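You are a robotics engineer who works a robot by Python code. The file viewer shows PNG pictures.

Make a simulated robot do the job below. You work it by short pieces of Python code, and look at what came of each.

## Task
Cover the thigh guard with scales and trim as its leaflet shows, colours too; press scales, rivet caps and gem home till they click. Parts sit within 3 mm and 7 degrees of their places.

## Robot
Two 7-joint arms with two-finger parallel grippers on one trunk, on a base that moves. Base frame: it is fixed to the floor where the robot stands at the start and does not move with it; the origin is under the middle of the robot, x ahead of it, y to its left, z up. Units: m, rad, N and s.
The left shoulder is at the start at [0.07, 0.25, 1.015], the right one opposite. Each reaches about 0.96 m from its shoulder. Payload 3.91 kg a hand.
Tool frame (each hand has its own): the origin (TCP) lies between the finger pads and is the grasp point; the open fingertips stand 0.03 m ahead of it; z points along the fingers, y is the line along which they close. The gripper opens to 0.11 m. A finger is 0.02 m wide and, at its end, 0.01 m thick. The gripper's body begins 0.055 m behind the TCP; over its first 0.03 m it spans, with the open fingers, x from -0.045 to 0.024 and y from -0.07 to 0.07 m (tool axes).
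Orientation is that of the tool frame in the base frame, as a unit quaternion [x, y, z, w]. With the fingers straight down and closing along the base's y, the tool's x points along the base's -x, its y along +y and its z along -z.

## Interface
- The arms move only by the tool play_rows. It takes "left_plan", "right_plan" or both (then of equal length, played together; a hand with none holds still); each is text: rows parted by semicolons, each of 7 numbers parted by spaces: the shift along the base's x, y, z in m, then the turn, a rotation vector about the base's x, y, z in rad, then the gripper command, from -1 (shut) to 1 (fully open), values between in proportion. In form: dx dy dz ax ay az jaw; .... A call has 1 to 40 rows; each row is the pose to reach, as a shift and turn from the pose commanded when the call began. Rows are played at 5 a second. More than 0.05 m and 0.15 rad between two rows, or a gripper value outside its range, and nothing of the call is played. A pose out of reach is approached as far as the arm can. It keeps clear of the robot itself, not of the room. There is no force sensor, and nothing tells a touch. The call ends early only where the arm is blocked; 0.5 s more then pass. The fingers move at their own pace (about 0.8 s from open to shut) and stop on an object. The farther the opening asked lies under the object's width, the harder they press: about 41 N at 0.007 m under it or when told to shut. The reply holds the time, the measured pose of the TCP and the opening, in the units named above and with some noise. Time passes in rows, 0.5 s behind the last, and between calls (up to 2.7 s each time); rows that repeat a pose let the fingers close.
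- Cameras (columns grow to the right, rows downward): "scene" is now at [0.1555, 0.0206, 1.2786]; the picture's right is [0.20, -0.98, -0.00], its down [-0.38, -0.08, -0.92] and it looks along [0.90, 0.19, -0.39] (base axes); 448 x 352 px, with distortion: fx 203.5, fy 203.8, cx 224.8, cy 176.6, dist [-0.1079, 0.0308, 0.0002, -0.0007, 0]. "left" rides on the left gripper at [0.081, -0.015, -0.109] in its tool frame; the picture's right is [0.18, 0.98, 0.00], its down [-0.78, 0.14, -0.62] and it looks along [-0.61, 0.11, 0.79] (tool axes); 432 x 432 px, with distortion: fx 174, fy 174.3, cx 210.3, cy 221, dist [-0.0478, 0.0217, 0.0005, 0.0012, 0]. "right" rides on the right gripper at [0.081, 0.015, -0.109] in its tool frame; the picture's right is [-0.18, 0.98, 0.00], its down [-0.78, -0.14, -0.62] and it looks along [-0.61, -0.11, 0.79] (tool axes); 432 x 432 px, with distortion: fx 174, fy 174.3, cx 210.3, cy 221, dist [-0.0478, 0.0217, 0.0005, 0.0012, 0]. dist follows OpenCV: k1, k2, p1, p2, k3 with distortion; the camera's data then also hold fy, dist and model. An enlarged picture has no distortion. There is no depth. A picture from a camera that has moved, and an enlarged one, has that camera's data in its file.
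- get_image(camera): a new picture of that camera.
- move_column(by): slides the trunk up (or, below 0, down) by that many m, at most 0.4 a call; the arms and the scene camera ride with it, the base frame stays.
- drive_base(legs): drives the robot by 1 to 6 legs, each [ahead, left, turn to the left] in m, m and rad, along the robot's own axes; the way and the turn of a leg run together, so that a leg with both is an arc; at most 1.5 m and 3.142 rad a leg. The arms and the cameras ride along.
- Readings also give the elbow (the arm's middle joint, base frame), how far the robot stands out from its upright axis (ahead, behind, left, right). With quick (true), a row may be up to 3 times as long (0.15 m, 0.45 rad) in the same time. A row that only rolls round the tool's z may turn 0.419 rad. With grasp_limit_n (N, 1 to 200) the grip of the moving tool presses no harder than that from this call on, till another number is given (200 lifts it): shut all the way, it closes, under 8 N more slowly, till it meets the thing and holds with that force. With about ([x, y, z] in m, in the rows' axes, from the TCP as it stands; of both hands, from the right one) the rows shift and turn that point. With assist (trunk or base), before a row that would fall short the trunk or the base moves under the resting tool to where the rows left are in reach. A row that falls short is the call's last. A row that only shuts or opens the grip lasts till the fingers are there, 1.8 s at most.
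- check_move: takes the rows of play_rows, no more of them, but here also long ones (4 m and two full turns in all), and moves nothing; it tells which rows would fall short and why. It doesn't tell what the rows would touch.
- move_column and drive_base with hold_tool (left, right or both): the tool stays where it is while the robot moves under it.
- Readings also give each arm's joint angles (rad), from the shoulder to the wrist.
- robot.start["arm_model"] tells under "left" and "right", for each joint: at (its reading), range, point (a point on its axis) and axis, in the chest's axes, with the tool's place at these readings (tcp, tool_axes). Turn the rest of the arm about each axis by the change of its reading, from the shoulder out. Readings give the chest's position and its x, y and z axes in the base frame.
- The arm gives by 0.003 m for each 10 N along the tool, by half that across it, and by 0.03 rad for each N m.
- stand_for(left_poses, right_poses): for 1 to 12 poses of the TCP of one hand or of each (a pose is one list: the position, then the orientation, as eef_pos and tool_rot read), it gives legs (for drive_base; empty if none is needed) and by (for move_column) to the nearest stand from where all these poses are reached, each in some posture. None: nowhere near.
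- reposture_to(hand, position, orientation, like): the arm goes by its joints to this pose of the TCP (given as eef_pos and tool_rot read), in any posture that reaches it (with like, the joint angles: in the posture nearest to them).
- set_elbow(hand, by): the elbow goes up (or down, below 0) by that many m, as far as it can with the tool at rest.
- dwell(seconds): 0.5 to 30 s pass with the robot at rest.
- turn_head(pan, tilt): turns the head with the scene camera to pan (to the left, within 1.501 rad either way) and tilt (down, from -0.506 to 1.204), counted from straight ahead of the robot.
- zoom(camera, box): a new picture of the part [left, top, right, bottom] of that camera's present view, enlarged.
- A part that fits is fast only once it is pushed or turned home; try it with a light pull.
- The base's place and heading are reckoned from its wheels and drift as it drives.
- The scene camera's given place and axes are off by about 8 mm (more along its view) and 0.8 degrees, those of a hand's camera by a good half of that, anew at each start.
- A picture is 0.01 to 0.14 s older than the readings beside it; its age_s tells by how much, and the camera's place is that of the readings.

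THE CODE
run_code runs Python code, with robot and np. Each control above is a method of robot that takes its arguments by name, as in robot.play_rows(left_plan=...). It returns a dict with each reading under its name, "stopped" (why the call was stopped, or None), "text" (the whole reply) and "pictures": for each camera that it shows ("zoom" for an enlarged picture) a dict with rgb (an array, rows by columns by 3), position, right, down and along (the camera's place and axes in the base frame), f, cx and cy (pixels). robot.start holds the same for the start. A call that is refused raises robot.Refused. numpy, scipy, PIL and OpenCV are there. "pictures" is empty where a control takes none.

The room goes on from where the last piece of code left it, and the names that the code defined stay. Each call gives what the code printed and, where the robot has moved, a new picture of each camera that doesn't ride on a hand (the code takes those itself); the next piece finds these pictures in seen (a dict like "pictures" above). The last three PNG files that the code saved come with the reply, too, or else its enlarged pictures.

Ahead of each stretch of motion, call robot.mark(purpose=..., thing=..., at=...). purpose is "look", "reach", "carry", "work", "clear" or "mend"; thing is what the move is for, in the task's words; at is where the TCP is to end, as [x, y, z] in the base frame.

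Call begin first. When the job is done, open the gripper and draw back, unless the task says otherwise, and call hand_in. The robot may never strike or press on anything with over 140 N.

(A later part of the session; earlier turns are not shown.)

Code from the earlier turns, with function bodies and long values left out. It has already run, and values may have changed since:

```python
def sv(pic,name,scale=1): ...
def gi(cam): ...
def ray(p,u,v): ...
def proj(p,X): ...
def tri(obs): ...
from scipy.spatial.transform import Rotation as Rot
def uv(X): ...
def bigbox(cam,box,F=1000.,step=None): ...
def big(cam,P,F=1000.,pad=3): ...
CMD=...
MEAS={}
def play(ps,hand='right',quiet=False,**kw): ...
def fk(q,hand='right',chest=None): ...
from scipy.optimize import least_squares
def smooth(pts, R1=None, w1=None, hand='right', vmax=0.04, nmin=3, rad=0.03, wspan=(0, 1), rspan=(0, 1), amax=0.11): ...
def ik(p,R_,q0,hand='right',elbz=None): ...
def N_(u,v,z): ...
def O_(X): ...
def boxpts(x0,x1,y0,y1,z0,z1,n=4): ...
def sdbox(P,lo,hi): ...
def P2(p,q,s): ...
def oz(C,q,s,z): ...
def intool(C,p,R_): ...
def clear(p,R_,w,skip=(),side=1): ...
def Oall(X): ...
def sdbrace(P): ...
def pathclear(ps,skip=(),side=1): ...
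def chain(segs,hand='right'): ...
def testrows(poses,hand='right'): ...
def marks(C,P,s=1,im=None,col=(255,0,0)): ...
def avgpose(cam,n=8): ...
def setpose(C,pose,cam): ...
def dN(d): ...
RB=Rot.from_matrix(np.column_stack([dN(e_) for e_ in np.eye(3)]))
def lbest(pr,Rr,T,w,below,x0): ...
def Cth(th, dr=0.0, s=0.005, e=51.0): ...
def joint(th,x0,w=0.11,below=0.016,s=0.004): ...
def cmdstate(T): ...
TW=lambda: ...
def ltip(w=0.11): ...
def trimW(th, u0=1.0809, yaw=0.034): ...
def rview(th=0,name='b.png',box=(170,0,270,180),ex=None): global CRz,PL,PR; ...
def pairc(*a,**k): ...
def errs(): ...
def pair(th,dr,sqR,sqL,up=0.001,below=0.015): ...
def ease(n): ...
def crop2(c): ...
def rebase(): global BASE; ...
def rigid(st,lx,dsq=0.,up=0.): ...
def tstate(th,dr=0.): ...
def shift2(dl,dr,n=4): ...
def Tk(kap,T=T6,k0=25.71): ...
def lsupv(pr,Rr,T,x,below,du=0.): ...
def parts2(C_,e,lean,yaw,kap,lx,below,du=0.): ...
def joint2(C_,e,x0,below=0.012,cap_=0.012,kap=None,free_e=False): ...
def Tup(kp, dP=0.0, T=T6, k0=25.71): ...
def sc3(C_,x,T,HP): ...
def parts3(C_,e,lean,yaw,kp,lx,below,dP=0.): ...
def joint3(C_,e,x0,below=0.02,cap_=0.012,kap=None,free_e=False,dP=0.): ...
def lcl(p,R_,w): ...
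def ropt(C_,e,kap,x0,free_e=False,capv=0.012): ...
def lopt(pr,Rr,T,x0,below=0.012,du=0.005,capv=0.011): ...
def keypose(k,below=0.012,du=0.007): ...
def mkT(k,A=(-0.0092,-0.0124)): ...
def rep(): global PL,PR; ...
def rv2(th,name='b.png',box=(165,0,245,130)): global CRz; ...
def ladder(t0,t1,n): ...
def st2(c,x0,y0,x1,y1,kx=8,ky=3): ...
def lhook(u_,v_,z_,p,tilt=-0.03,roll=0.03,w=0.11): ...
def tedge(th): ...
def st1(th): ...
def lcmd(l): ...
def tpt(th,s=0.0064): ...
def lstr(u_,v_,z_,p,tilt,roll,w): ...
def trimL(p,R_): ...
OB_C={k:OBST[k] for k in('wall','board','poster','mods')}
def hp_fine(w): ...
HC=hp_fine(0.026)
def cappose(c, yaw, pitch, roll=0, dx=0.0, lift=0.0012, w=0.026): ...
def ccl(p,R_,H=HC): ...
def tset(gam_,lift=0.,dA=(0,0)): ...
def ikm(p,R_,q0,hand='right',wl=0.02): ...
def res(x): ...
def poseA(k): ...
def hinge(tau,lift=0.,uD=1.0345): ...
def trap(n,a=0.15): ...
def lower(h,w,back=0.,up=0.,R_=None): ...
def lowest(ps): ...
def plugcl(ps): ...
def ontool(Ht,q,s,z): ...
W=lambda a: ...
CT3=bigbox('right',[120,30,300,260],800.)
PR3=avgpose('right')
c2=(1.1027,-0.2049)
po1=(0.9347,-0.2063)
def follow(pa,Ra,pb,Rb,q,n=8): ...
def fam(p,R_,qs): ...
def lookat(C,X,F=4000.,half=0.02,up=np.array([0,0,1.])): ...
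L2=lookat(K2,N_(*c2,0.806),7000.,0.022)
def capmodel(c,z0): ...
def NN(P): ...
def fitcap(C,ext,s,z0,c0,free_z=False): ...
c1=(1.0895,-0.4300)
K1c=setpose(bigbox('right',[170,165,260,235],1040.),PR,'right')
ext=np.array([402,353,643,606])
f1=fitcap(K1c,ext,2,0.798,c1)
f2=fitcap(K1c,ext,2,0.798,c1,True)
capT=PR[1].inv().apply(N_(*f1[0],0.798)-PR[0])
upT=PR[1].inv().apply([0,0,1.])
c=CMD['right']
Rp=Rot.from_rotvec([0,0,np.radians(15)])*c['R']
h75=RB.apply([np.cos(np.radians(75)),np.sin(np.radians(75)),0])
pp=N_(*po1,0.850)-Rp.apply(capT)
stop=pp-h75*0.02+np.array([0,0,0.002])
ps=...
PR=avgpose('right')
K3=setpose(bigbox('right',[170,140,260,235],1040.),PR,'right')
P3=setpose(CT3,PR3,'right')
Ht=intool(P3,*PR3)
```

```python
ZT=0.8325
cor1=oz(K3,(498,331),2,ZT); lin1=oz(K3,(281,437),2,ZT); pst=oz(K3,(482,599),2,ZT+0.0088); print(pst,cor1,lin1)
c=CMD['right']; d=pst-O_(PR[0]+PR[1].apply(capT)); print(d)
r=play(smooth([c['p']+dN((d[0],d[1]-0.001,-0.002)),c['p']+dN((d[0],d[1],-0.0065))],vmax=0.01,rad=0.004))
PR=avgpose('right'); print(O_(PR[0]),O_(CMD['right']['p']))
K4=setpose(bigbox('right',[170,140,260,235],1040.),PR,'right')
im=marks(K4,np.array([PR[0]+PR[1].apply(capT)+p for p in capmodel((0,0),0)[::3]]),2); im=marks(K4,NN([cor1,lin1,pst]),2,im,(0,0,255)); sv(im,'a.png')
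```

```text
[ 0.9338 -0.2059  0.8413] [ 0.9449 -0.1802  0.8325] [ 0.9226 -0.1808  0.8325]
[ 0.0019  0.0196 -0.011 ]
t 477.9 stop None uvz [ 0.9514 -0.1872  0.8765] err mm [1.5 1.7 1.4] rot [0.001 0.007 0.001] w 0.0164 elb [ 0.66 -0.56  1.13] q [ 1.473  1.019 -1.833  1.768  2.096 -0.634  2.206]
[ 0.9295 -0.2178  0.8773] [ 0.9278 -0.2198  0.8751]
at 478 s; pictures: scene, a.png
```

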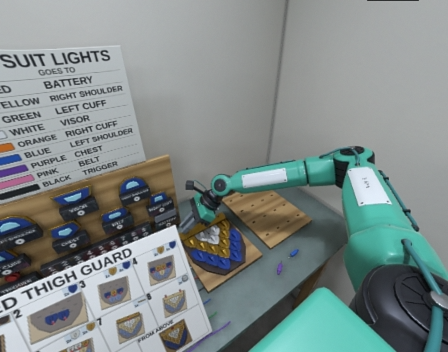

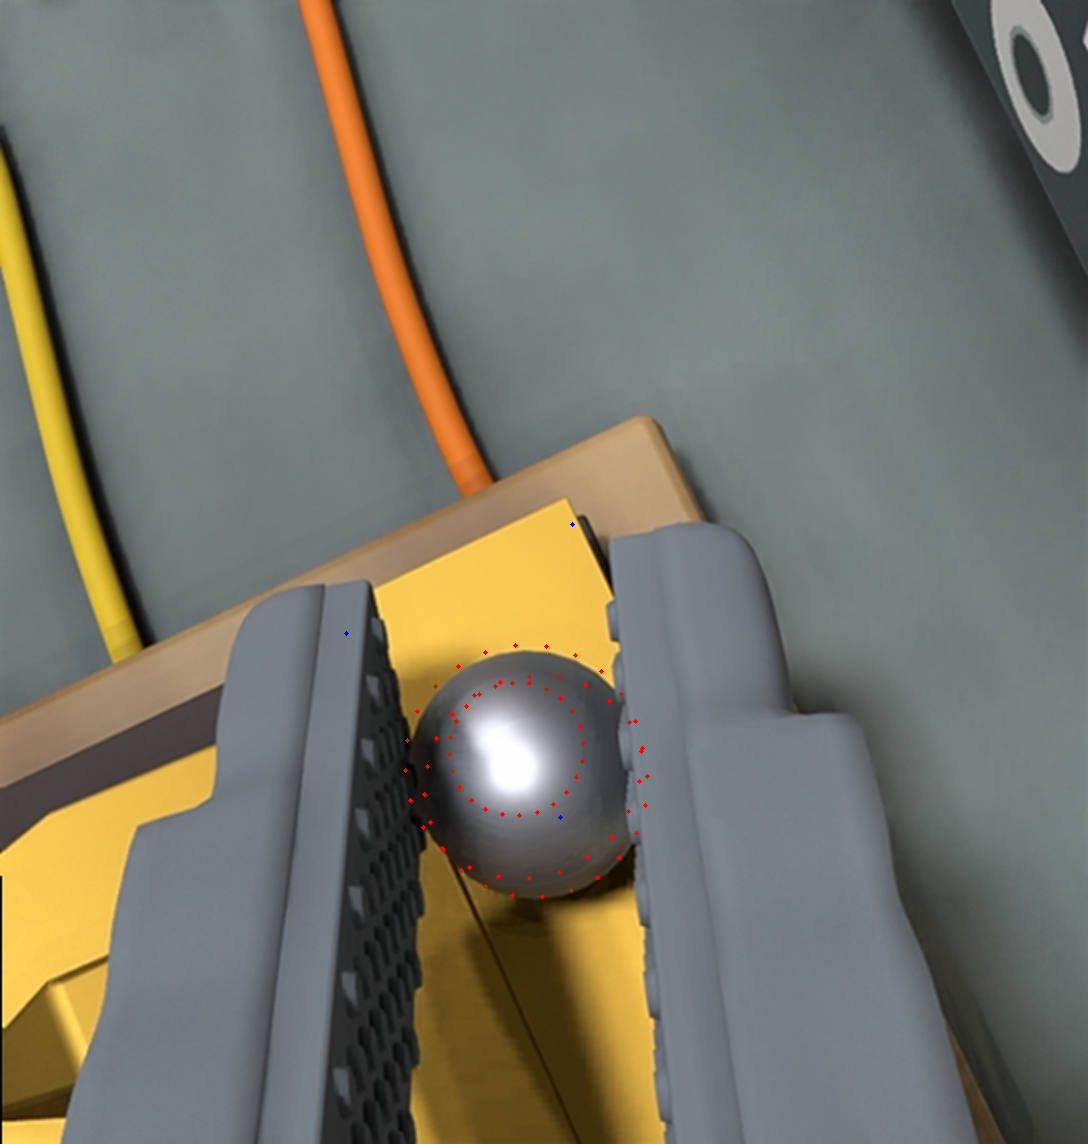

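```python
def relpose(Ca,Cb,pairs,s=2,dz=None):
    # landmarks (pixel in Ca, pixel in Cb, height): shift to add to Cb's pose so that it agrees with Ca
    Xs=[N_(*oz(Ca,qa,s,z)) for qa,qb,z in pairs]
    def f_(x):
        C=dict(Cb); C['position']=Cb['position']+x
        return np.r_[np.concatenate([((proj(C,X)[0]+.5)*s-.5-np.array(qb)) for X,(qa,qb,z) in zip(Xs,pairs)]),(x[2]-(dz or 0))/0.001*3]
    s_=least_squares(f_,np.zeros(3),x_scale=1e-3); return s_.x,np.round(s_.fun,1)
x,res=relpose(K3,K4,[((498,331),(567,498),ZT),((580,268),(646,416),0.812),((419,341),(477,490),0.812),((83,503),(129,655),0.812)],dz=-0.0012)
print(x,res); print('cap base',O_(PR[0]+x+PR[1].apply(capT)),'post',pst)
```

```text
[ 0.0002 -0.0022 -0.0008] [ 0.3 -0.5 -0.3 -1.   0.9  0.  -1.   1.5  1.1]
cap base [ 0.9325 -0.2062  0.8468] post [ 0.9338 -0.2059  0.8413]
at 478 s; pictures: none, as the robot has not moved
```

```python
c=CMD['right']; p0=c['p']+dN((0.0011,0.0002,0))
r=play(smooth([p0+np.array([0,0,-0.002]),p0+np.array([0,0,-0.0135])],vmax=0.004,rad=0.002))
PR=avgpose('right'); print(O_(PR[0]),O_(CMD['right']['p']))
K5=setpose(bigbox('right',[170,140,260,235],1040.),PR,'right')
im=marks(K5,np.array([PR[0]+PR[1].apply(capT)+p for p in capmodel((0,0),0)[::3]]),2); sv(im,'a.png')
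```

```text
t 479.7 stop None uvz [ 0.9515 -0.1866  0.8658] err mm [0.6 2.  4.2] rot [ 0.01   0.001 -0.002] w 0.0163 elb [ 0.67 -0.56  1.13] q [ 1.44   1.014 -1.822  1.751  2.107 -0.618  2.175]
[ 0.9317 -0.2194  0.8656] [ 0.9289 -0.2196  0.8616]
at 480 s; pictures: scene, a.png
```

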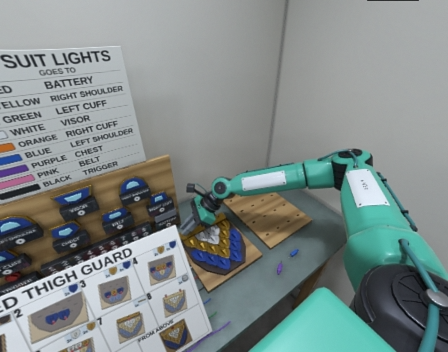

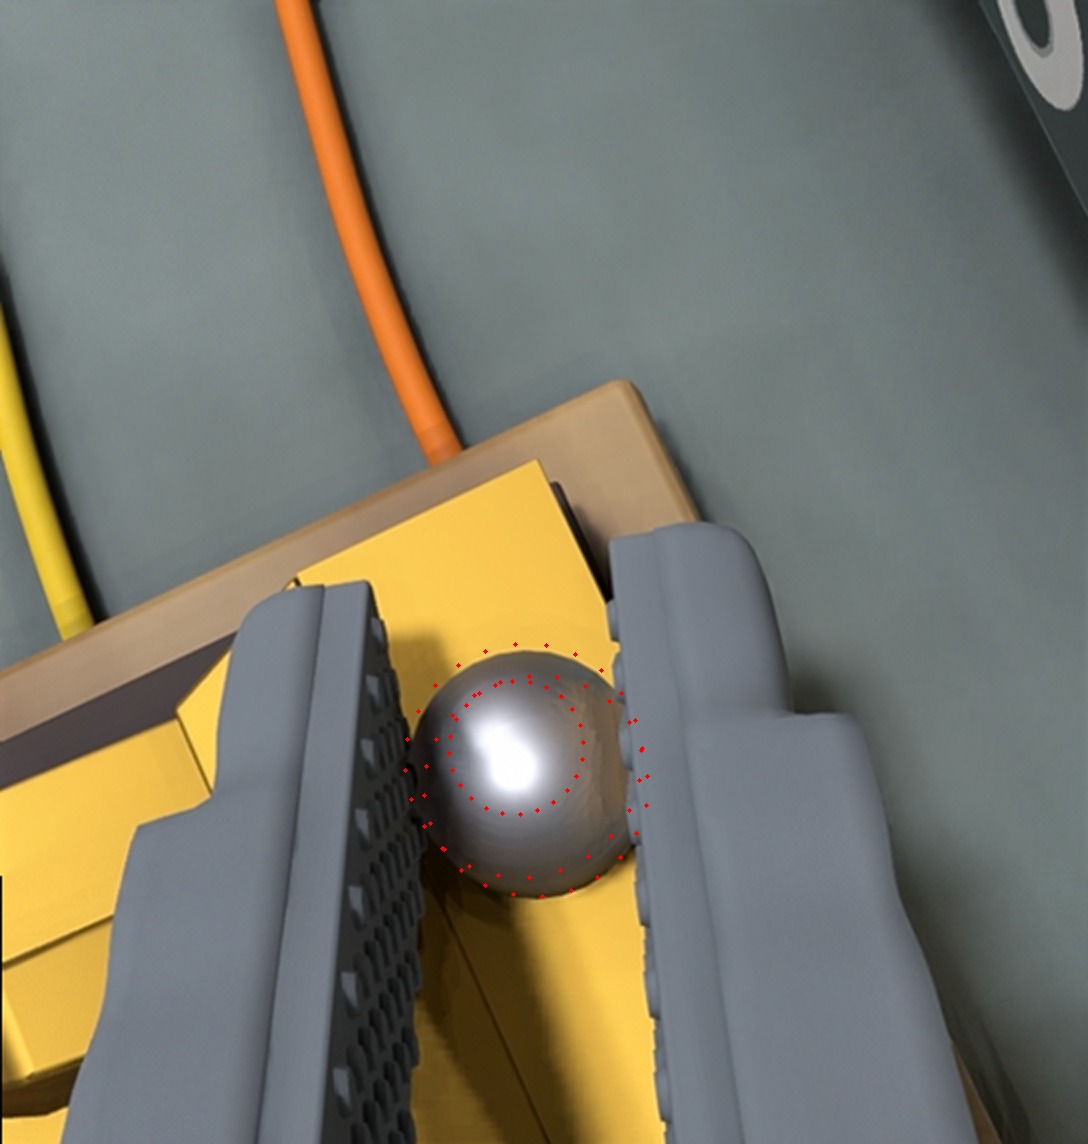

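```python
robot.mark(purpose='work',thing='rivet cap',at=list(PR[0]-np.array([0,0,0.003])))
c=CMD['right']; pz=c['p'].copy()
r=play(smooth([pz+np.array([0,0,-0.007])+h75*0.001],vmax=0.004),grasp_limit_n=40)
PR=avgpose('right'); print(O_(PR[0]),O_(CMD['right']['p']),uv((PR[1]*CMD['right']['R'].inv()).as_rotvec()))
K6=setpose(bigbox('right',[170,140,260,235],1040.),PR,'right')
im=marks(K6,np.array([PR[0]+PR[1].apply(capT)+p for p in capmodel((0,0),0)[::3]]),2); sv(im,'a.png')
print('cap base',O_(PR[0]+PR[1].apply(capT)))
```

```text
t 480.6 stop None uvz [ 0.9516 -0.1868  0.8656] err mm [ 0.5  0.9 11. ] rot [ 0.014 -0.001 -0.004] w 0.016 elb [ 0.67 -0.56  1.13] q [ 1.429  1.011 -1.813  1.74   2.115 -0.62   2.161]
[ 0.9299 -0.2188  0.8651] [ 0.9291 -0.2186  0.8546] [ 0.0122  0.0005 -0.0048]
cap base [ 0.9337 -0.2047  0.8357]
at 481 s; pictures: scene, a.png
```

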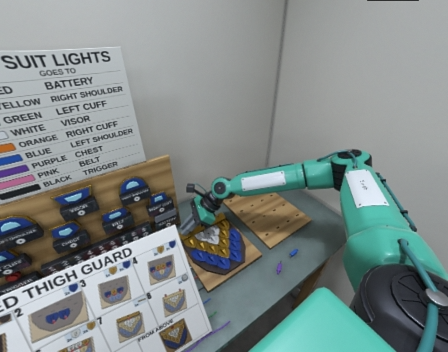

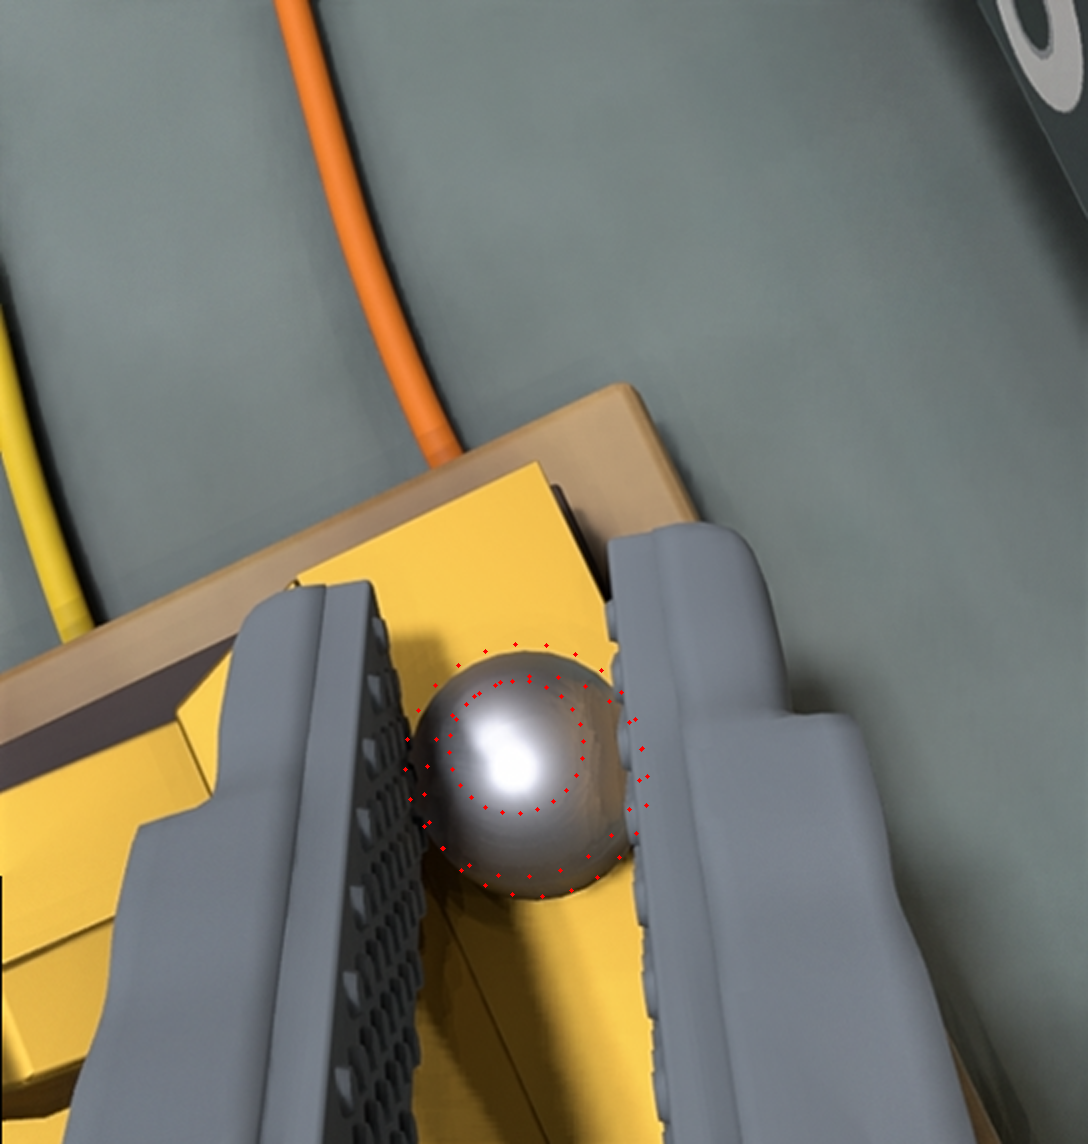

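```python
for z in(0.831,0.834,0.837): print(z,np.linalg.norm(oz(K6,(537,462),2,z)-oz(K6,(296,578),2,z)),oz(K6,(537,462),2,z))
X=N_(0.934,-0.206,0.838)
for cam,nm,F in(('scene','a.png',1220.),('left','b.png',1040.)):
    ims=[]
    for i in range(4):
        Z=big(cam,[X+np.array([a,b,0]) for a in(-.01,.01) for b in(-.01,.01)],F); L_=lookat(Z,X,9000.,0.035); ims.append(L_['rgb'].astype(float))
    n=min(i.shape[0] for i in ims); print(cam,n,np.degrees(np.arcsin(-L_['along'][2])),np.linalg.norm(X-L_['position']))
    sv(np.clip(255*(ims[0]/255.)**0.75,0,255),nm)
```

```text
0.831 0.022512133073196116 [ 0.9445 -0.1781  0.831 ]
0.834 0.02210794212687989 [ 0.9443 -0.1793  0.834 ]
0.837 0.02170375118056345 [ 0.9442 -0.1805  0.837 ]
scene 837 48.76845858451427 0.7519424995070964
left 815 24.435000560224577 0.7721304580873214
at 481 s; pictures: a.png, b.png
```

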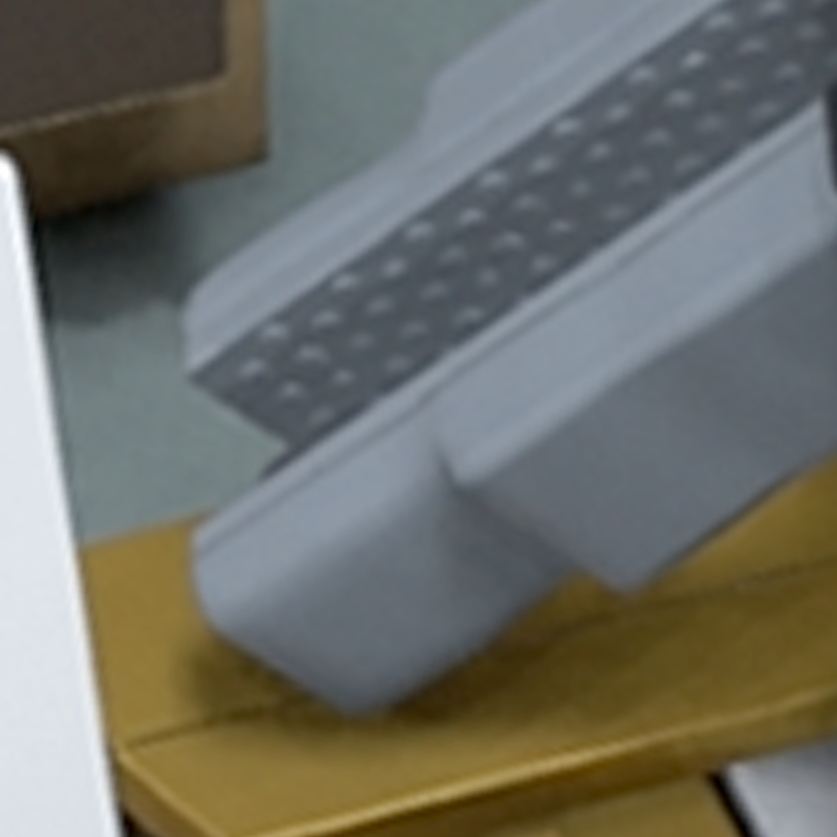

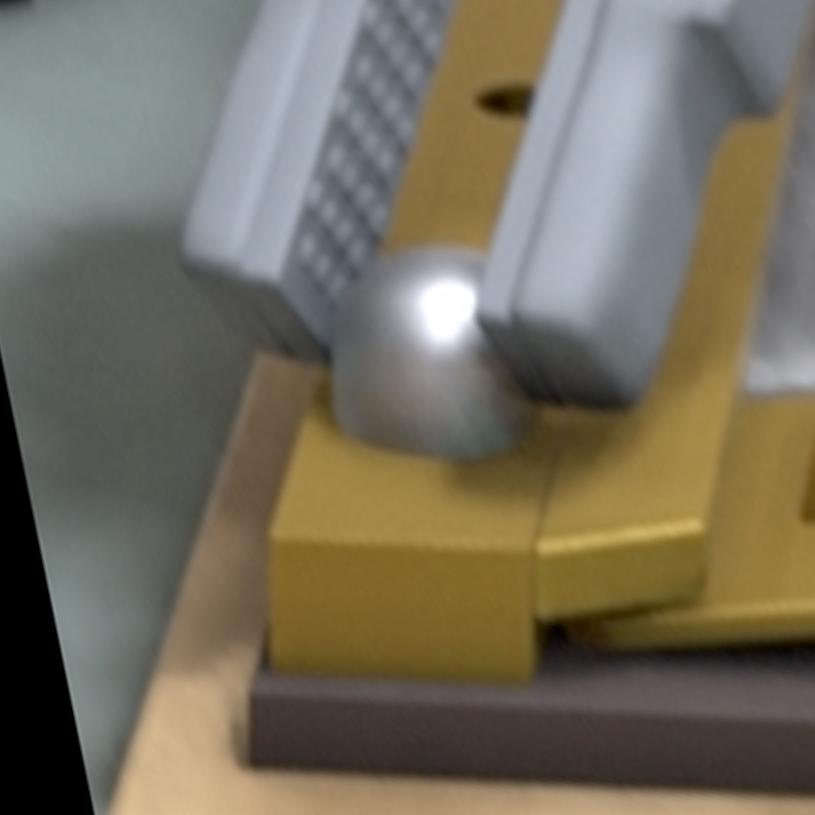

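```python
c=CMD['right']; pn=pz+np.array([0,0,0.0018])
r=play(smooth([pn],vmax=0.008),quiet=True)
r=play([(pn,c['R'],0.0),(pn+np.array([0,0,0.002]),c['R'],0.0),(pn+np.array([0,0,0.0045]),c['R'],0.0)],grasp_limit_n=2)
PR=avgpose('right'); print(O_(PR[0]),O_(CMD['right']['p']))
K7=setpose(bigbox('right',[170,140,260,235],1040.),PR,'right'); sv(K7,'a.png',2)
Z=big('left',[X+np.array([a,b,0]) for a in(-.01,.01) for b in(-.01,.01)],1040.); L_=lookat(Z,X,9000.,0.035); sv(np.clip(255*(L_['rgb']/255.)**0.75,0,255),'b.png')
```

```text
t 482.4 stop None uvz [ 0.9515 -0.1885  0.865 ] err mm [ 0.6  0.2 -2.9] rot [-0.003  0.002 -0.003] w 0.017 elb [ 0.67 -0.56  1.13] q [ 1.449  1.014 -1.824  1.754  2.086 -0.625  2.196]
[ 0.9303 -0.2199  0.8645] [ 0.9289 -0.2196  0.8679]
at 482 s; pictures: scene, a.png, b.png
```

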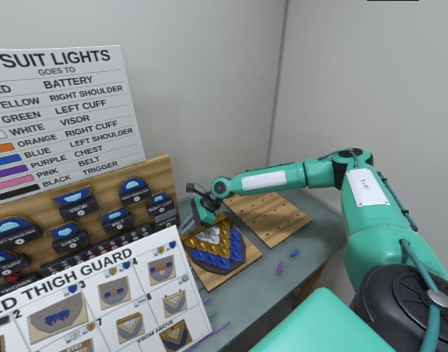

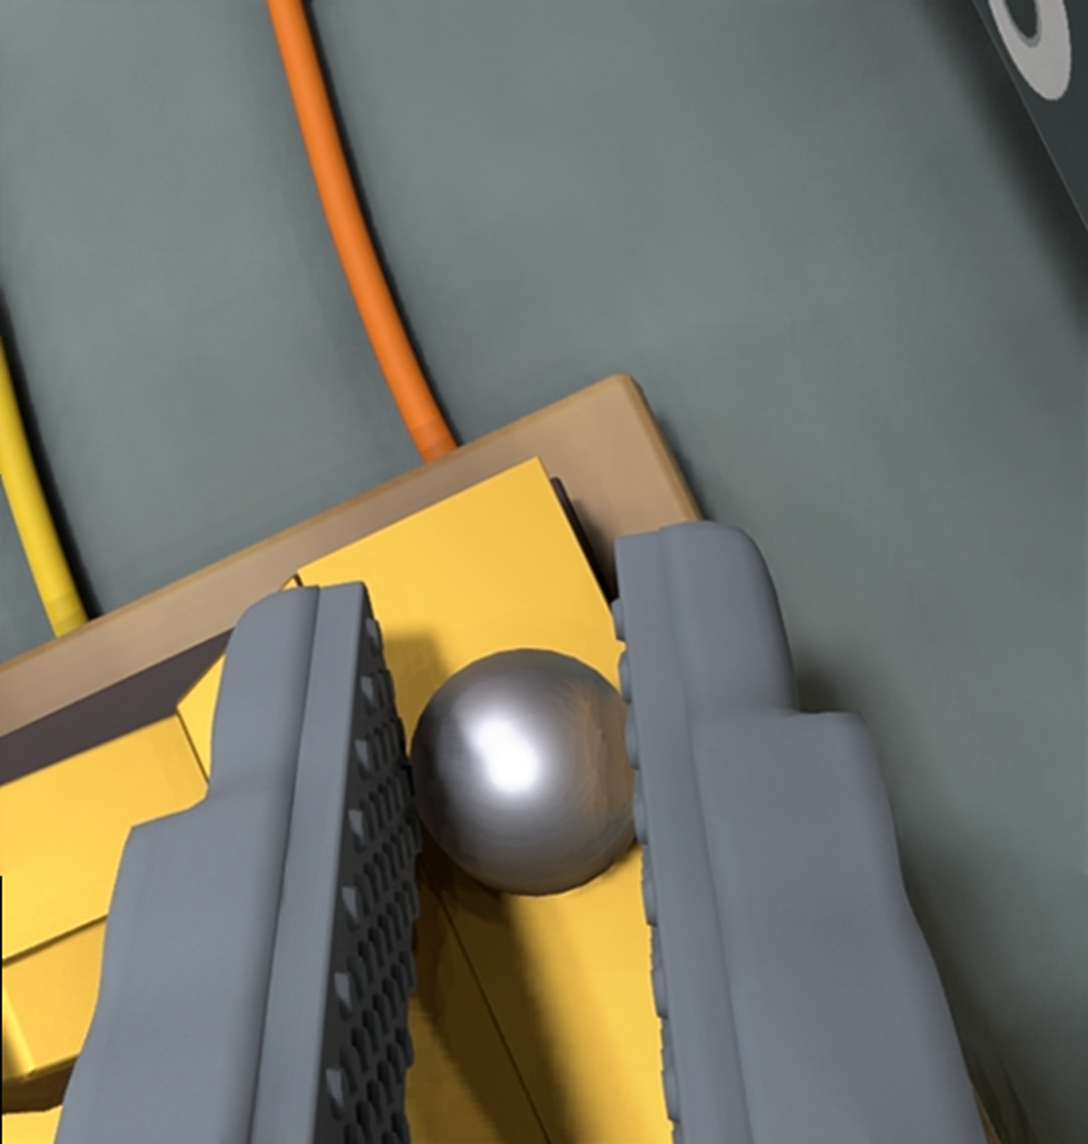

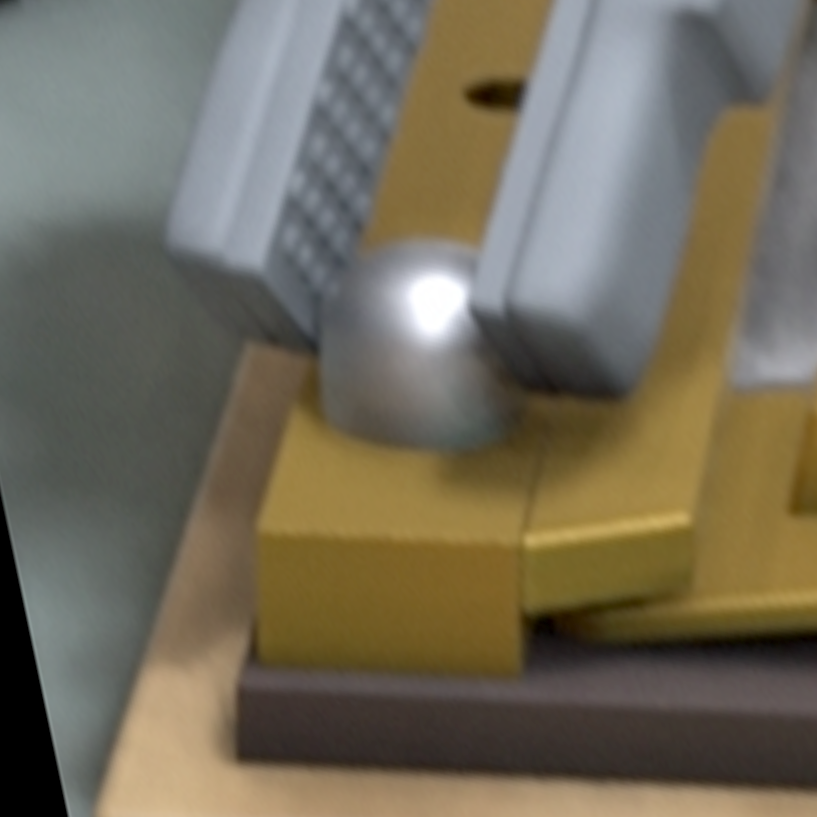

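```python
def fingerpts(w,n=6):
    return np.vstack([boxpts(-.01,.01,s*w/2,s*(w/2+.0100),0.0,0.03,n) for s in(-1,1)]+[boxpts(-.0105,.0105,s*w/2,s*(w/2+.016),-0.042,0.0,n) for s in(-1,1)]+[boxpts(-.013,.013,s*(w/2-.002),s*(w/2+.018),-0.055,-0.042,3) for s in(-1,1)])
GE=dict(c=np.array([1.1042,-0.2026]),brace=-0.1848,wall=1.1335,bu=1.0290,bv=-0.2197)
def cp2(yaw,pitch,zc=0.006,lift=0.0012,lat=0.):
    _,R_=cappose((0,0),yaw,pitch); h=dN((np.cos(np.radians(yaw)),np.sin(np.radians(yaw)),0)); l=dN((-np.sin(np.radians(yaw)),np.cos(np.radians(yaw)),0))
    low=N_(*GE['c'],0.798+lift)-h*(zc-lift)*np.tan(np.radians(pitch))+l*lat
    return low-R_.apply([-.01,0,.03]),R_
def cl2(p,R_,w):
    out={}; H=dict(HC); H['finger']=fingerpts(w)
    for k,L_ in H.items():
        P=Oall(p+R_.apply(L_))
        out[k+'/brace']=float(sdbrace(P-np.array([0,GE['brace']+0.189,0])).min()); out[k+'/wall']=float(GE['wall']-P[:,0].max())
        out[k+'/board']=float(sdbox(P,[GE['bu']-0.012,GE['bv'],0.79],[GE['bu'],0.338,1.104]).min())
        out[k+'/green']=float(sdbox(P,*OB_C['green']).min()); out[k+'/mods']=float(sdbox(P,*OB_C['mods']).min())
        if k!='finger': out[k+'/table']=float(P[:,2].min()-0.798)
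    return [(k,round(v*1e3,1)) for k,v in sorted(out.items(),key=lambda kv:kv[1])]
for pitch in(26,29,32,35):
    for yaw in(58,60,62,64,66):
        print(pitch,yaw,cl2(*cp2(yaw,pitch),0.023)[:4])
```

```text
26 58 [('finger/brace', 1.0), ('body/green', 2.0), ('body/table', 6.1), ('body/board', 7.5)]
26 60 [('finger/brace', 1.5), ('body/green', 2.0), ('body/table', 6.1), ('finger/wall', 7.5)]
26 62 [('body/green', 2.0), ('finger/brace', 2.0), ('body/table', 6.1), ('finger/wall', 7.3)]
26 64 [('body/green', 2.0), ('finger/brace', 2.6), ('body/table', 6.1), ('body/wall', 6.7)]
26 66 [('body/green', 2.0), ('finger/brace', 3.2), ('body/wall', 3.8), ('body/table', 6.1)]
29 58 [('finger/brace', 0.4), ('body/board', 4.7), ('finger/wall', 7.3), ('body/green', 7.8)]
29 60 [('finger/brace', 1.0), ('finger/wall', 7.2), ('body/board', 7.5), ('body/green', 7.8)]
29 62 [('finger/brace', 1.5), ('finger/wall', 7.0), ('body/green', 7.8), ('body/wall', 8.1)]
29 64 [('finger/brace', 2.1), ('body/wall', 5.3), ('finger/wall', 6.9), ('body/green', 7.8)]
29 66 [('body/wall', 2.5), ('finger/brace', 2.6), ('finger/wall', 6.8), ('body/green', 7.8)]
32 58 [('finger/brace', -0.0), ('body/board', 1.8), ('finger/wall', 7.0), ('body/green', 10.9)]
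32 60 [('finger/brace', 0.5), ('body/board', 4.5), ('finger/wall', 6.9), ('body/wall', 9.2)]
32 62 [('finger/brace', 1.0), ('body/wall', 6.5), ('finger/wall', 6.7), ('body/board', 7.2)]
32 64 [('finger/brace', 1.5), ('body/wall', 3.8), ('finger/wall', 6.6), ('body/board', 9.9)]
32 66 [('body/wall', 1.1), ('finger/brace', 2.1), ('finger/wall', 6.6), ('body/board', 12.5)]
35 58 [('body/board', -1.2), ('finger/brace', -0.5), ('finger/wall', 6.8), ('body/wall', 10.0)]
35 60 [('finger/brace', 0.0), ('body/board', 1.5), ('finger/wall', 6.6), ('body/wall', 7.4)]
35 62 [('finger/brace', 0.5), ('body/board', 4.1), ('body/wall', 4.8), ('finger/wall', 6.5)]
35 64 [('finger/brace', 1.1), ('body/wall', 2.2), ('finger/wall', 6.4), ('body/board', 6.8)]
35 66 [('body/wall', -0.3), ('finger/brace', 1.6), ('finger/wall', 6.4), ('body/board', 9.4)]
at 482 s; pictures: none, as the robot has not moved
```

```python
pf,Rf=cp2(63,29); h63=dN((np.cos(np.radians(63)),np.sin(np.radians(63)),0)); print(O_(pf),cl2(pf,Rf,0.023)[:5])
pre2=pf-h63*0.035+np.array([0,0,0.018]); print(O_(pre2),cl2(pre2,Rf,0.024)[:5])
c=CMD['right']; pn0=pn.copy()
def path2():
    return chain([lambda:[(pn0+np.array([0,0,0.002]),c['R'],0.026)],lambda:smooth([pn0+np.array([0,0,0.03])-h75*0.025,N_(0.965,-0.315,0.885),N_(1.06,-0.315,0.86),pre2],Rf,0.024,vmax=0.035,rad=0.04,rspan=(0.1,0.8))])
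ps=path2(); print(len(ps),testrows(ps))
for p,R_,w in ps: print(np.round(O_(p),3),cl2(p,R_,w)[:2])
q,e=ik(pre2,Rf,MEAS['right']['q'],elbz=1.08); print(np.round(q,2),e,O_(fk(q)[2][3]))
```

```text
[ 1.0933 -0.224   0.8225] [('finger/brace', 1.8), ('body/wall', 6.7), ('finger/wall', 6.9), ('body/green', 7.8), ('body/table', 10.9)]
[ 1.0774 -0.2552  0.8405] [('body/green', 14.9), ('finger/wall', 22.4), ('body/wall', 22.5), ('body/table', 28.9), ('finger/board', 31.6)]
14 every row is in reach
[ 0.929 -0.22   0.865] [('finger/mods', 37.6), ('body/mods', 49.6)]
[ 0.928 -0.222  0.869] [('finger/mods', 38.4), ('body/mods', 52.5)]
[ 0.926 -0.23   0.878] [('finger/mods', 40.5), ('body/mods', 60.7)]
[ 0.928 -0.246  0.887] [('finger/mods', 41.4), ('finger/board', 60.0)]
[ 0.937 -0.267  0.89 ] [('finger/mods', 46.5), ('finger/board', 56.5)]
[ 0.951 -0.29   0.888] [('finger/board', 61.0), ('finger/mods', 61.1)]
[ 0.974 -0.309  0.882] [('finger/green', 50.8), ('finger/board', 68.6)]
[ 1.002 -0.315  0.875] [('finger/green', 38.2), ('finger/board', 63.2)]
[ 1.03  -0.314  0.868] [('finger/green', 31.4), ('finger/board', 57.4)]
[ 1.054 -0.305  0.859] [('finger/green', 27.4), ('body/green', 40.6)]
[ 1.067 -0.287  0.851] [('body/green', 25.6), ('finger/green', 31.3)]
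[ 1.073 -0.27   0.845] [('body/green', 19.9), ('finger/wall', 26.7)]
[ 1.076 -0.259  0.842] [('body/green', 16.2), ('finger/wall', 23.5)]
[ 1.077 -0.255  0.84 ] [('body/green', 14.9), ('finger/wall', 22.4)]
[ 1.3   0.81 -1.74  1.2   2.78 -0.62  1.57] 1.4963676052255673e-05 [ 0.6839 -0.5235  1.08  ]
at 482 s; pictures: scene
```

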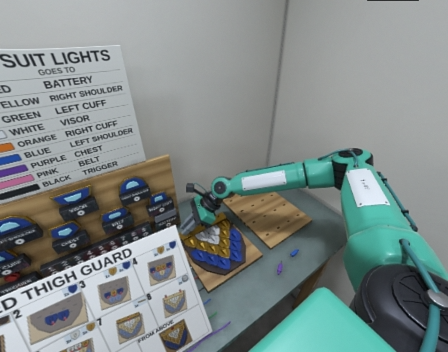

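```python
robot.mark(purpose='clear',thing='rivet cap',at=list(pn0+np.array([0,0,0.03])))
r=play([(pn0+np.array([0,0,0.002]),c['R'],0.026)],quiet=True,grasp_limit_n=30); print(r['right_grip_width'])
robot.mark(purpose='reach',thing='rivet cap',at=list(pf))
r=play(smooth([pn0+np.array([0,0,0.03])-h75*0.025,N_(0.965,-0.315,0.885),N_(1.06,-0.315,0.862),pre2],Rf,0.024,vmax=0.035,rad=0.04,rspan=(0.1,0.8)))
PR=avgpose('right'); print(O_(PR[0]),O_(CMD['right']['p']))
a=gi('right'); sv(a,'a.png',2)
M1=setpose(bigbox('right',[100,110,290,240],1040.),PR,'right'); sv(np.clip(255*(M1['rgb']/255.)**0.75,0,255),'b.png')
```

```text
0.026
t 486.3 stop None uvz [ 1.1017 -0.2163  0.8408] err mm [0.9 2.  0.3] rot [-0.001  0.001 -0.   ] w 0.0245 elb [ 0.7  -0.51  1.04] q [ 1.131  0.813 -1.426  1.213  2.442 -0.672  1.775]
[ 1.0794 -0.2544  0.8407] [ 1.0774 -0.2552  0.8405]
at 486 s; pictures: scene, a.png, b.png
```

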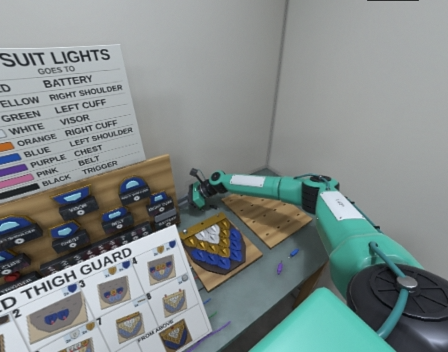

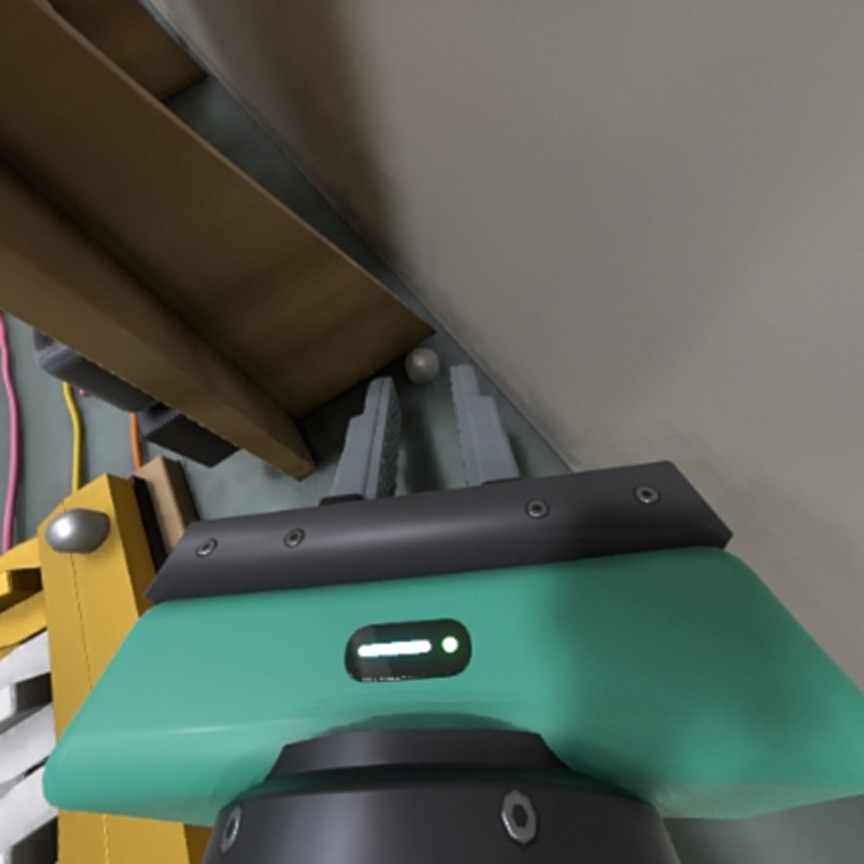

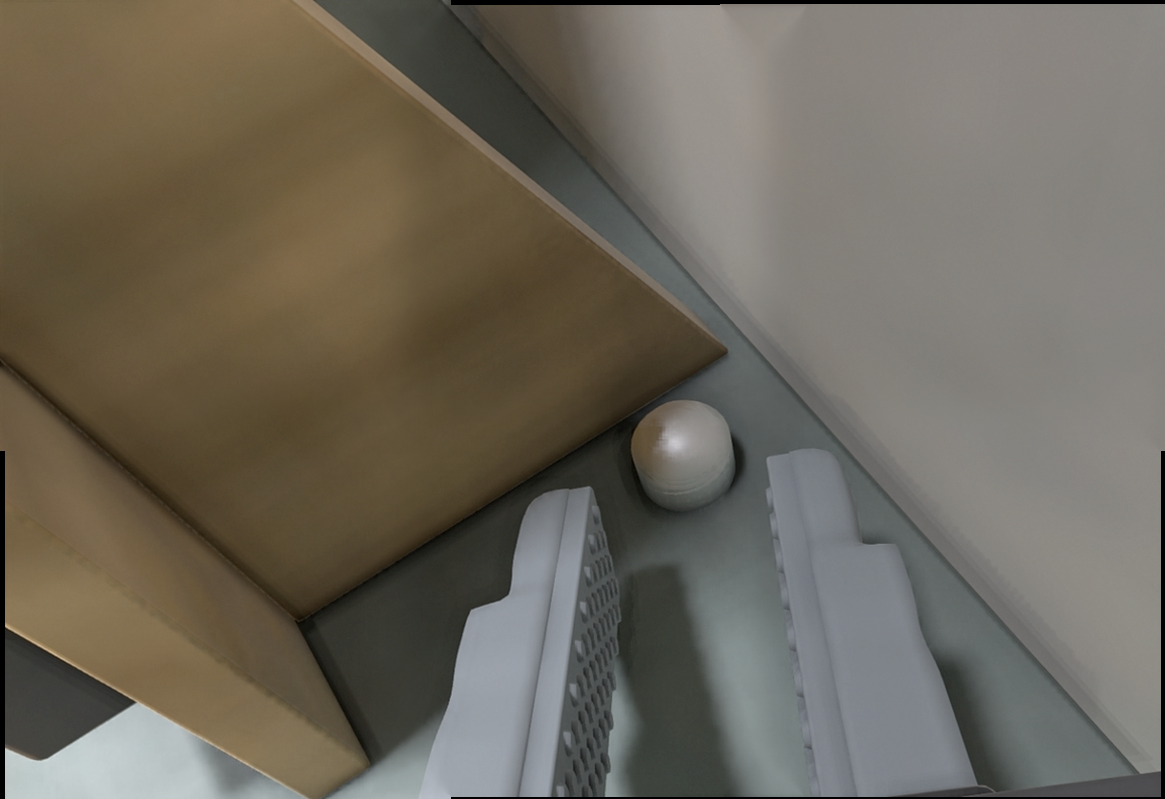

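```python
ext=np.array([631,400,735,511])
print(fitcap(M1,ext,1,0.798,c2),fitcap(M1,ext,1,0.798,c2,True))
for nm,q in(('brace end',(728,351)),('brace root',(300,622)),('brace mid',(520,484)),('board corner',(371,766)),('table edge a',(600,178)),('table edge b',(1136,770))): print(nm,oz(M1,q,1,0.798))
for nm,qa,qb in(('brace end',(765,321),(728,351)),):
    X_,e=tri([P2(L2,qa,1),P2(M1,qb,1)]); print(nm,O_(X_),e)
print('lower corner',O_(PR[0]+PR[1].apply([-.01,0,.03])),'axes',Oall(np.array([PR[1].apply([0,1,0])+N_(0,0,0),PR[1].apply([0,0,1])+N_(0,0,0)])))
```

```text
(array([ 1.1035, -0.2037]), array([ 0.1, -0. , -0.1,  0. ])) (array([ 1.1034, -0.2039,  0.7982]), array([ 0.1, -0.1, -0.1,  0.1]))
brace end [ 1.1247 -0.1856  0.798 ]
brace root [ 1.0266 -0.186   0.798 ]
brace mid [ 1.0759 -0.186   0.798 ]
board corner [ 1.0257 -0.2203  0.798 ]
table edge a [ 1.1289 -0.1281  0.798 ]
table edge b [ 1.1295 -0.2946  0.798 ]
brace end [ 1.1247 -0.186   0.7987] [0.00021945481238108547, 0.00021945481238158177]
lower corner [ 1.0891 -0.2354  0.8173] axes [[ 0.8892 -0.4574 -0.0015]
 [ 0.3982  0.7757 -0.4897]]
at 486 s; pictures: none, as the robot has not moved
```

```python
GE.update(c=np.array([1.1035,-0.2037]),brace=-0.1860,wall=1.1330,bu=1.0262,bv=-0.2203)
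pf,Rf=cp2(63,29); print(cl2(pf,Rf,0.024)[:4])
c=CMD['right']; d=pf-PR[0]; print(d)
r=play(smooth([c['p']+d-h63*0.003+np.array([0,0,0.004])],vmax=0.012))
PR=avgpose('right'); print(O_(PR[0]),O_(CMD['right']['p']))
M2=setpose(bigbox('right',[160,150,265,240],1040.),PR,'right'); sv(np.clip(255*(M2['rgb']/255.)**0.75,0,255),'b.png',2)
```

```text
[('finger/brace', 1.4), ('finger/wall', 6.7), ('body/wall', 6.9), ('body/green', 7.8)]
[ 0.0027  0.032  -0.0183]
t 487.9 stop None uvz [ 1.1134 -0.1897  0.8244] err mm [ 1.9  1.7 -1.8] rot [-0.003  0.002  0.002] w 0.0245 elb [ 0.72 -0.48  1.03] q [ 1.119  0.744 -1.422  1.159  2.426 -0.654  1.773]
[ 1.0919 -0.2281  0.8253] [ 1.0892 -0.2287  0.8262]
at 488 s; pictures: scene, b.png
```

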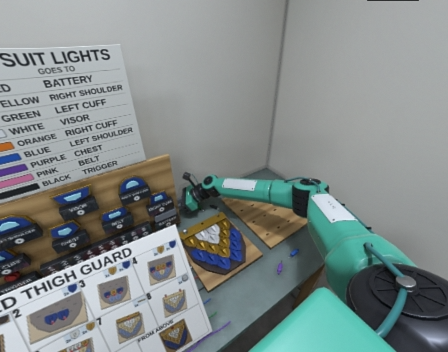

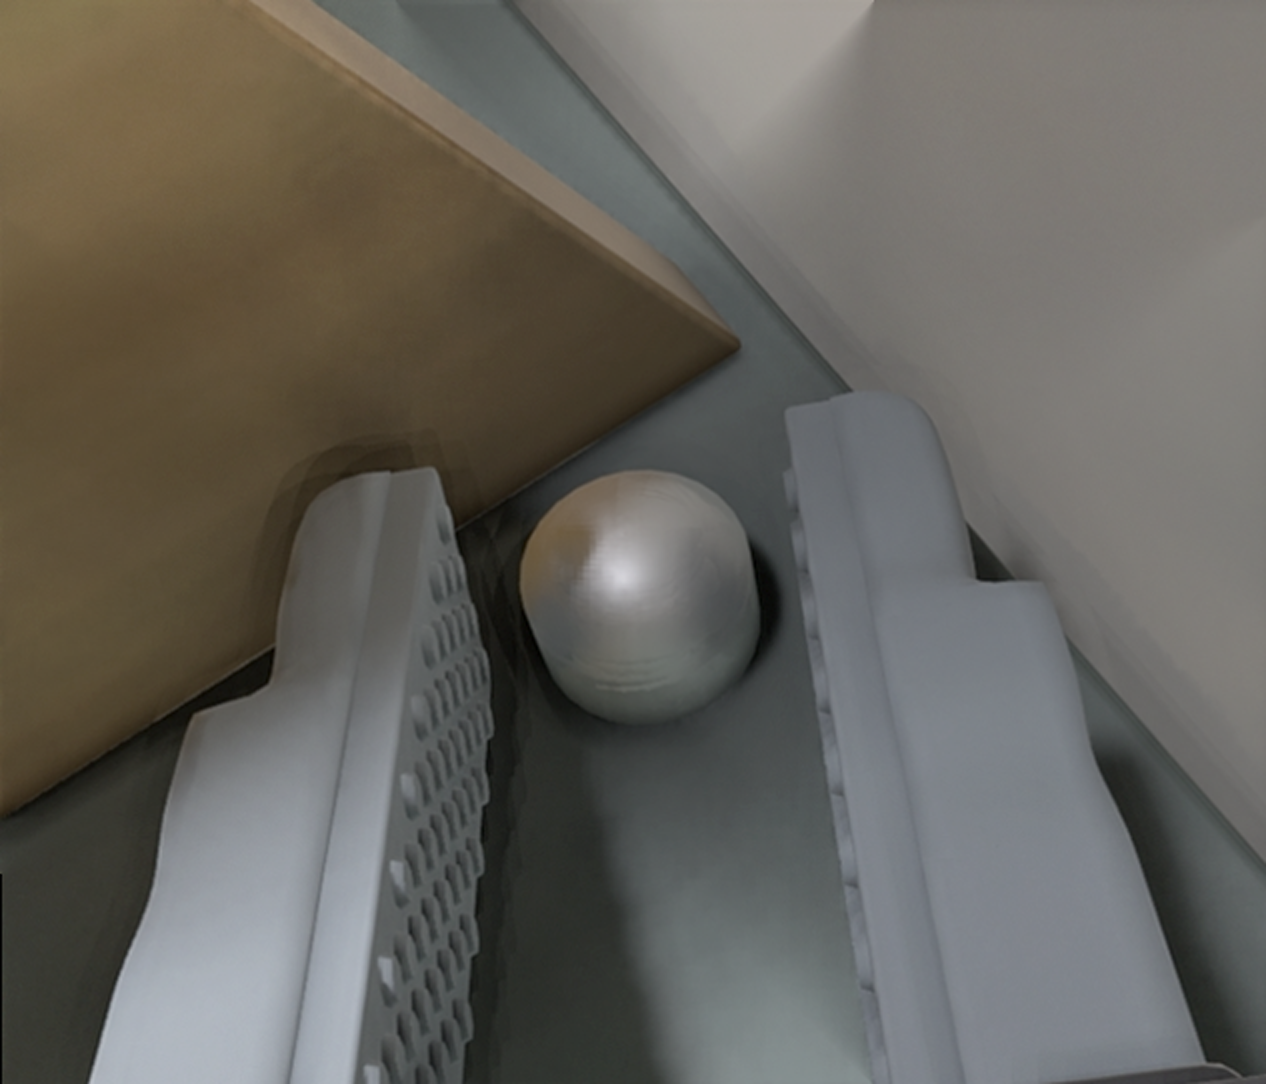

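```python
ext=np.array([520,470,761,723])
fa=fitcap(M2,ext,2,0.798,c2); fb=fitcap(M2,ext,2,0.798,c2,True); print(fa,fb)
print('brace',oz(M2,(741,345),2,0.798),oz(M2,(460,527),2,0.798),oz(M2,(10,814),2,0.798))
low=O_(PR[0]+PR[1].apply([-.01,0,.03])); print('lower corner',low)
hh=np.array([np.cos(np.radians(63)),np.sin(np.radians(63))]); ll=np.array([-hh[1],hh[0]])
print('cap rel. lower corner h,l',(fa[0]-low[:2])@hh,(fa[0]-low[:2])@ll)
Ht=intool(M2,*PR)
for q in((435,467),(345,478),(320,492),(301,520),(271,683)): 
    a=ontool(Ht,q,2,0.03); o,d_=ray(*P2(Ht,q,2)); b=o+d_*(0.0096-o[0])/d_[0]; print(q,b,O_(PR[0]+PR[1].apply(b)))
```

```text
(array([ 1.1039, -0.2043]), array([ 1.2, -0.5, -1.2,  0.6])) (array([ 1.1039, -0.2045,  0.7984]), array([ 0.9, -0.9, -0.9,  0.9]))
brace [ 1.1251 -0.1861  0.798 ] [ 1.096  -0.1865  0.798 ] [ 1.0512 -0.1866  0.798 ]
lower corner [ 1.1016 -0.2092  0.8019]
cap rel. lower corner h,l 0.0054226287303608045 0.00017684865391959123
(435, 467) [ 0.0096 -0.0131  0.0302] [ 1.0944 -0.1945  0.8189]
(345, 478) [ 0.0096 -0.0201  0.0309] [ 1.0885 -0.1908  0.8186]
(320, 492) [ 0.0096 -0.0219  0.0293] [ 1.0863 -0.1913  0.8193]
(301, 520) [ 0.0096 -0.0229  0.0253] [ 1.0838 -0.1939  0.8213]
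(271, 683) [ 0.0096 -0.0223  0.0035] [ 1.0756 -0.211   0.8319]
at 488 s; pictures: none, as the robot has not moved
```

```python
c=CMD['right']; tg=c['p']+h63*0.0035+np.array([0,0,-0.0022])
ps=chain([lambda:smooth([tg],w1=0.021,vmax=0.004,nmin=2,wspan=(0,0.5)),lambda:[(tg,c['R'],0.0)]])
r=play(ps,grasp_limit_n=25)
PR=avgpose('right'); print(O_(PR[0]),O_(CMD['right']['p']))
M3=setpose(bigbox('right',[160,150,265,240],1040.),PR,'right'); sv(np.clip(255*(M3['rgb']/255.)**0.75,0,255),'b.png',2)
```

```text
t 489.3 stop None uvz [ 1.1143 -0.1873  0.8229] err mm [ 1.4  0.9 -1.1] rot [-0.004  0.004  0.001] w 0.0163 elb [ 0.72 -0.48  1.03] q [ 1.117  0.737 -1.424  1.154  2.423 -0.653  1.777]
[ 1.0922 -0.2248  0.8243] [ 1.0908 -0.2255  0.824 ]
at 489 s; pictures: scene, b.png
```

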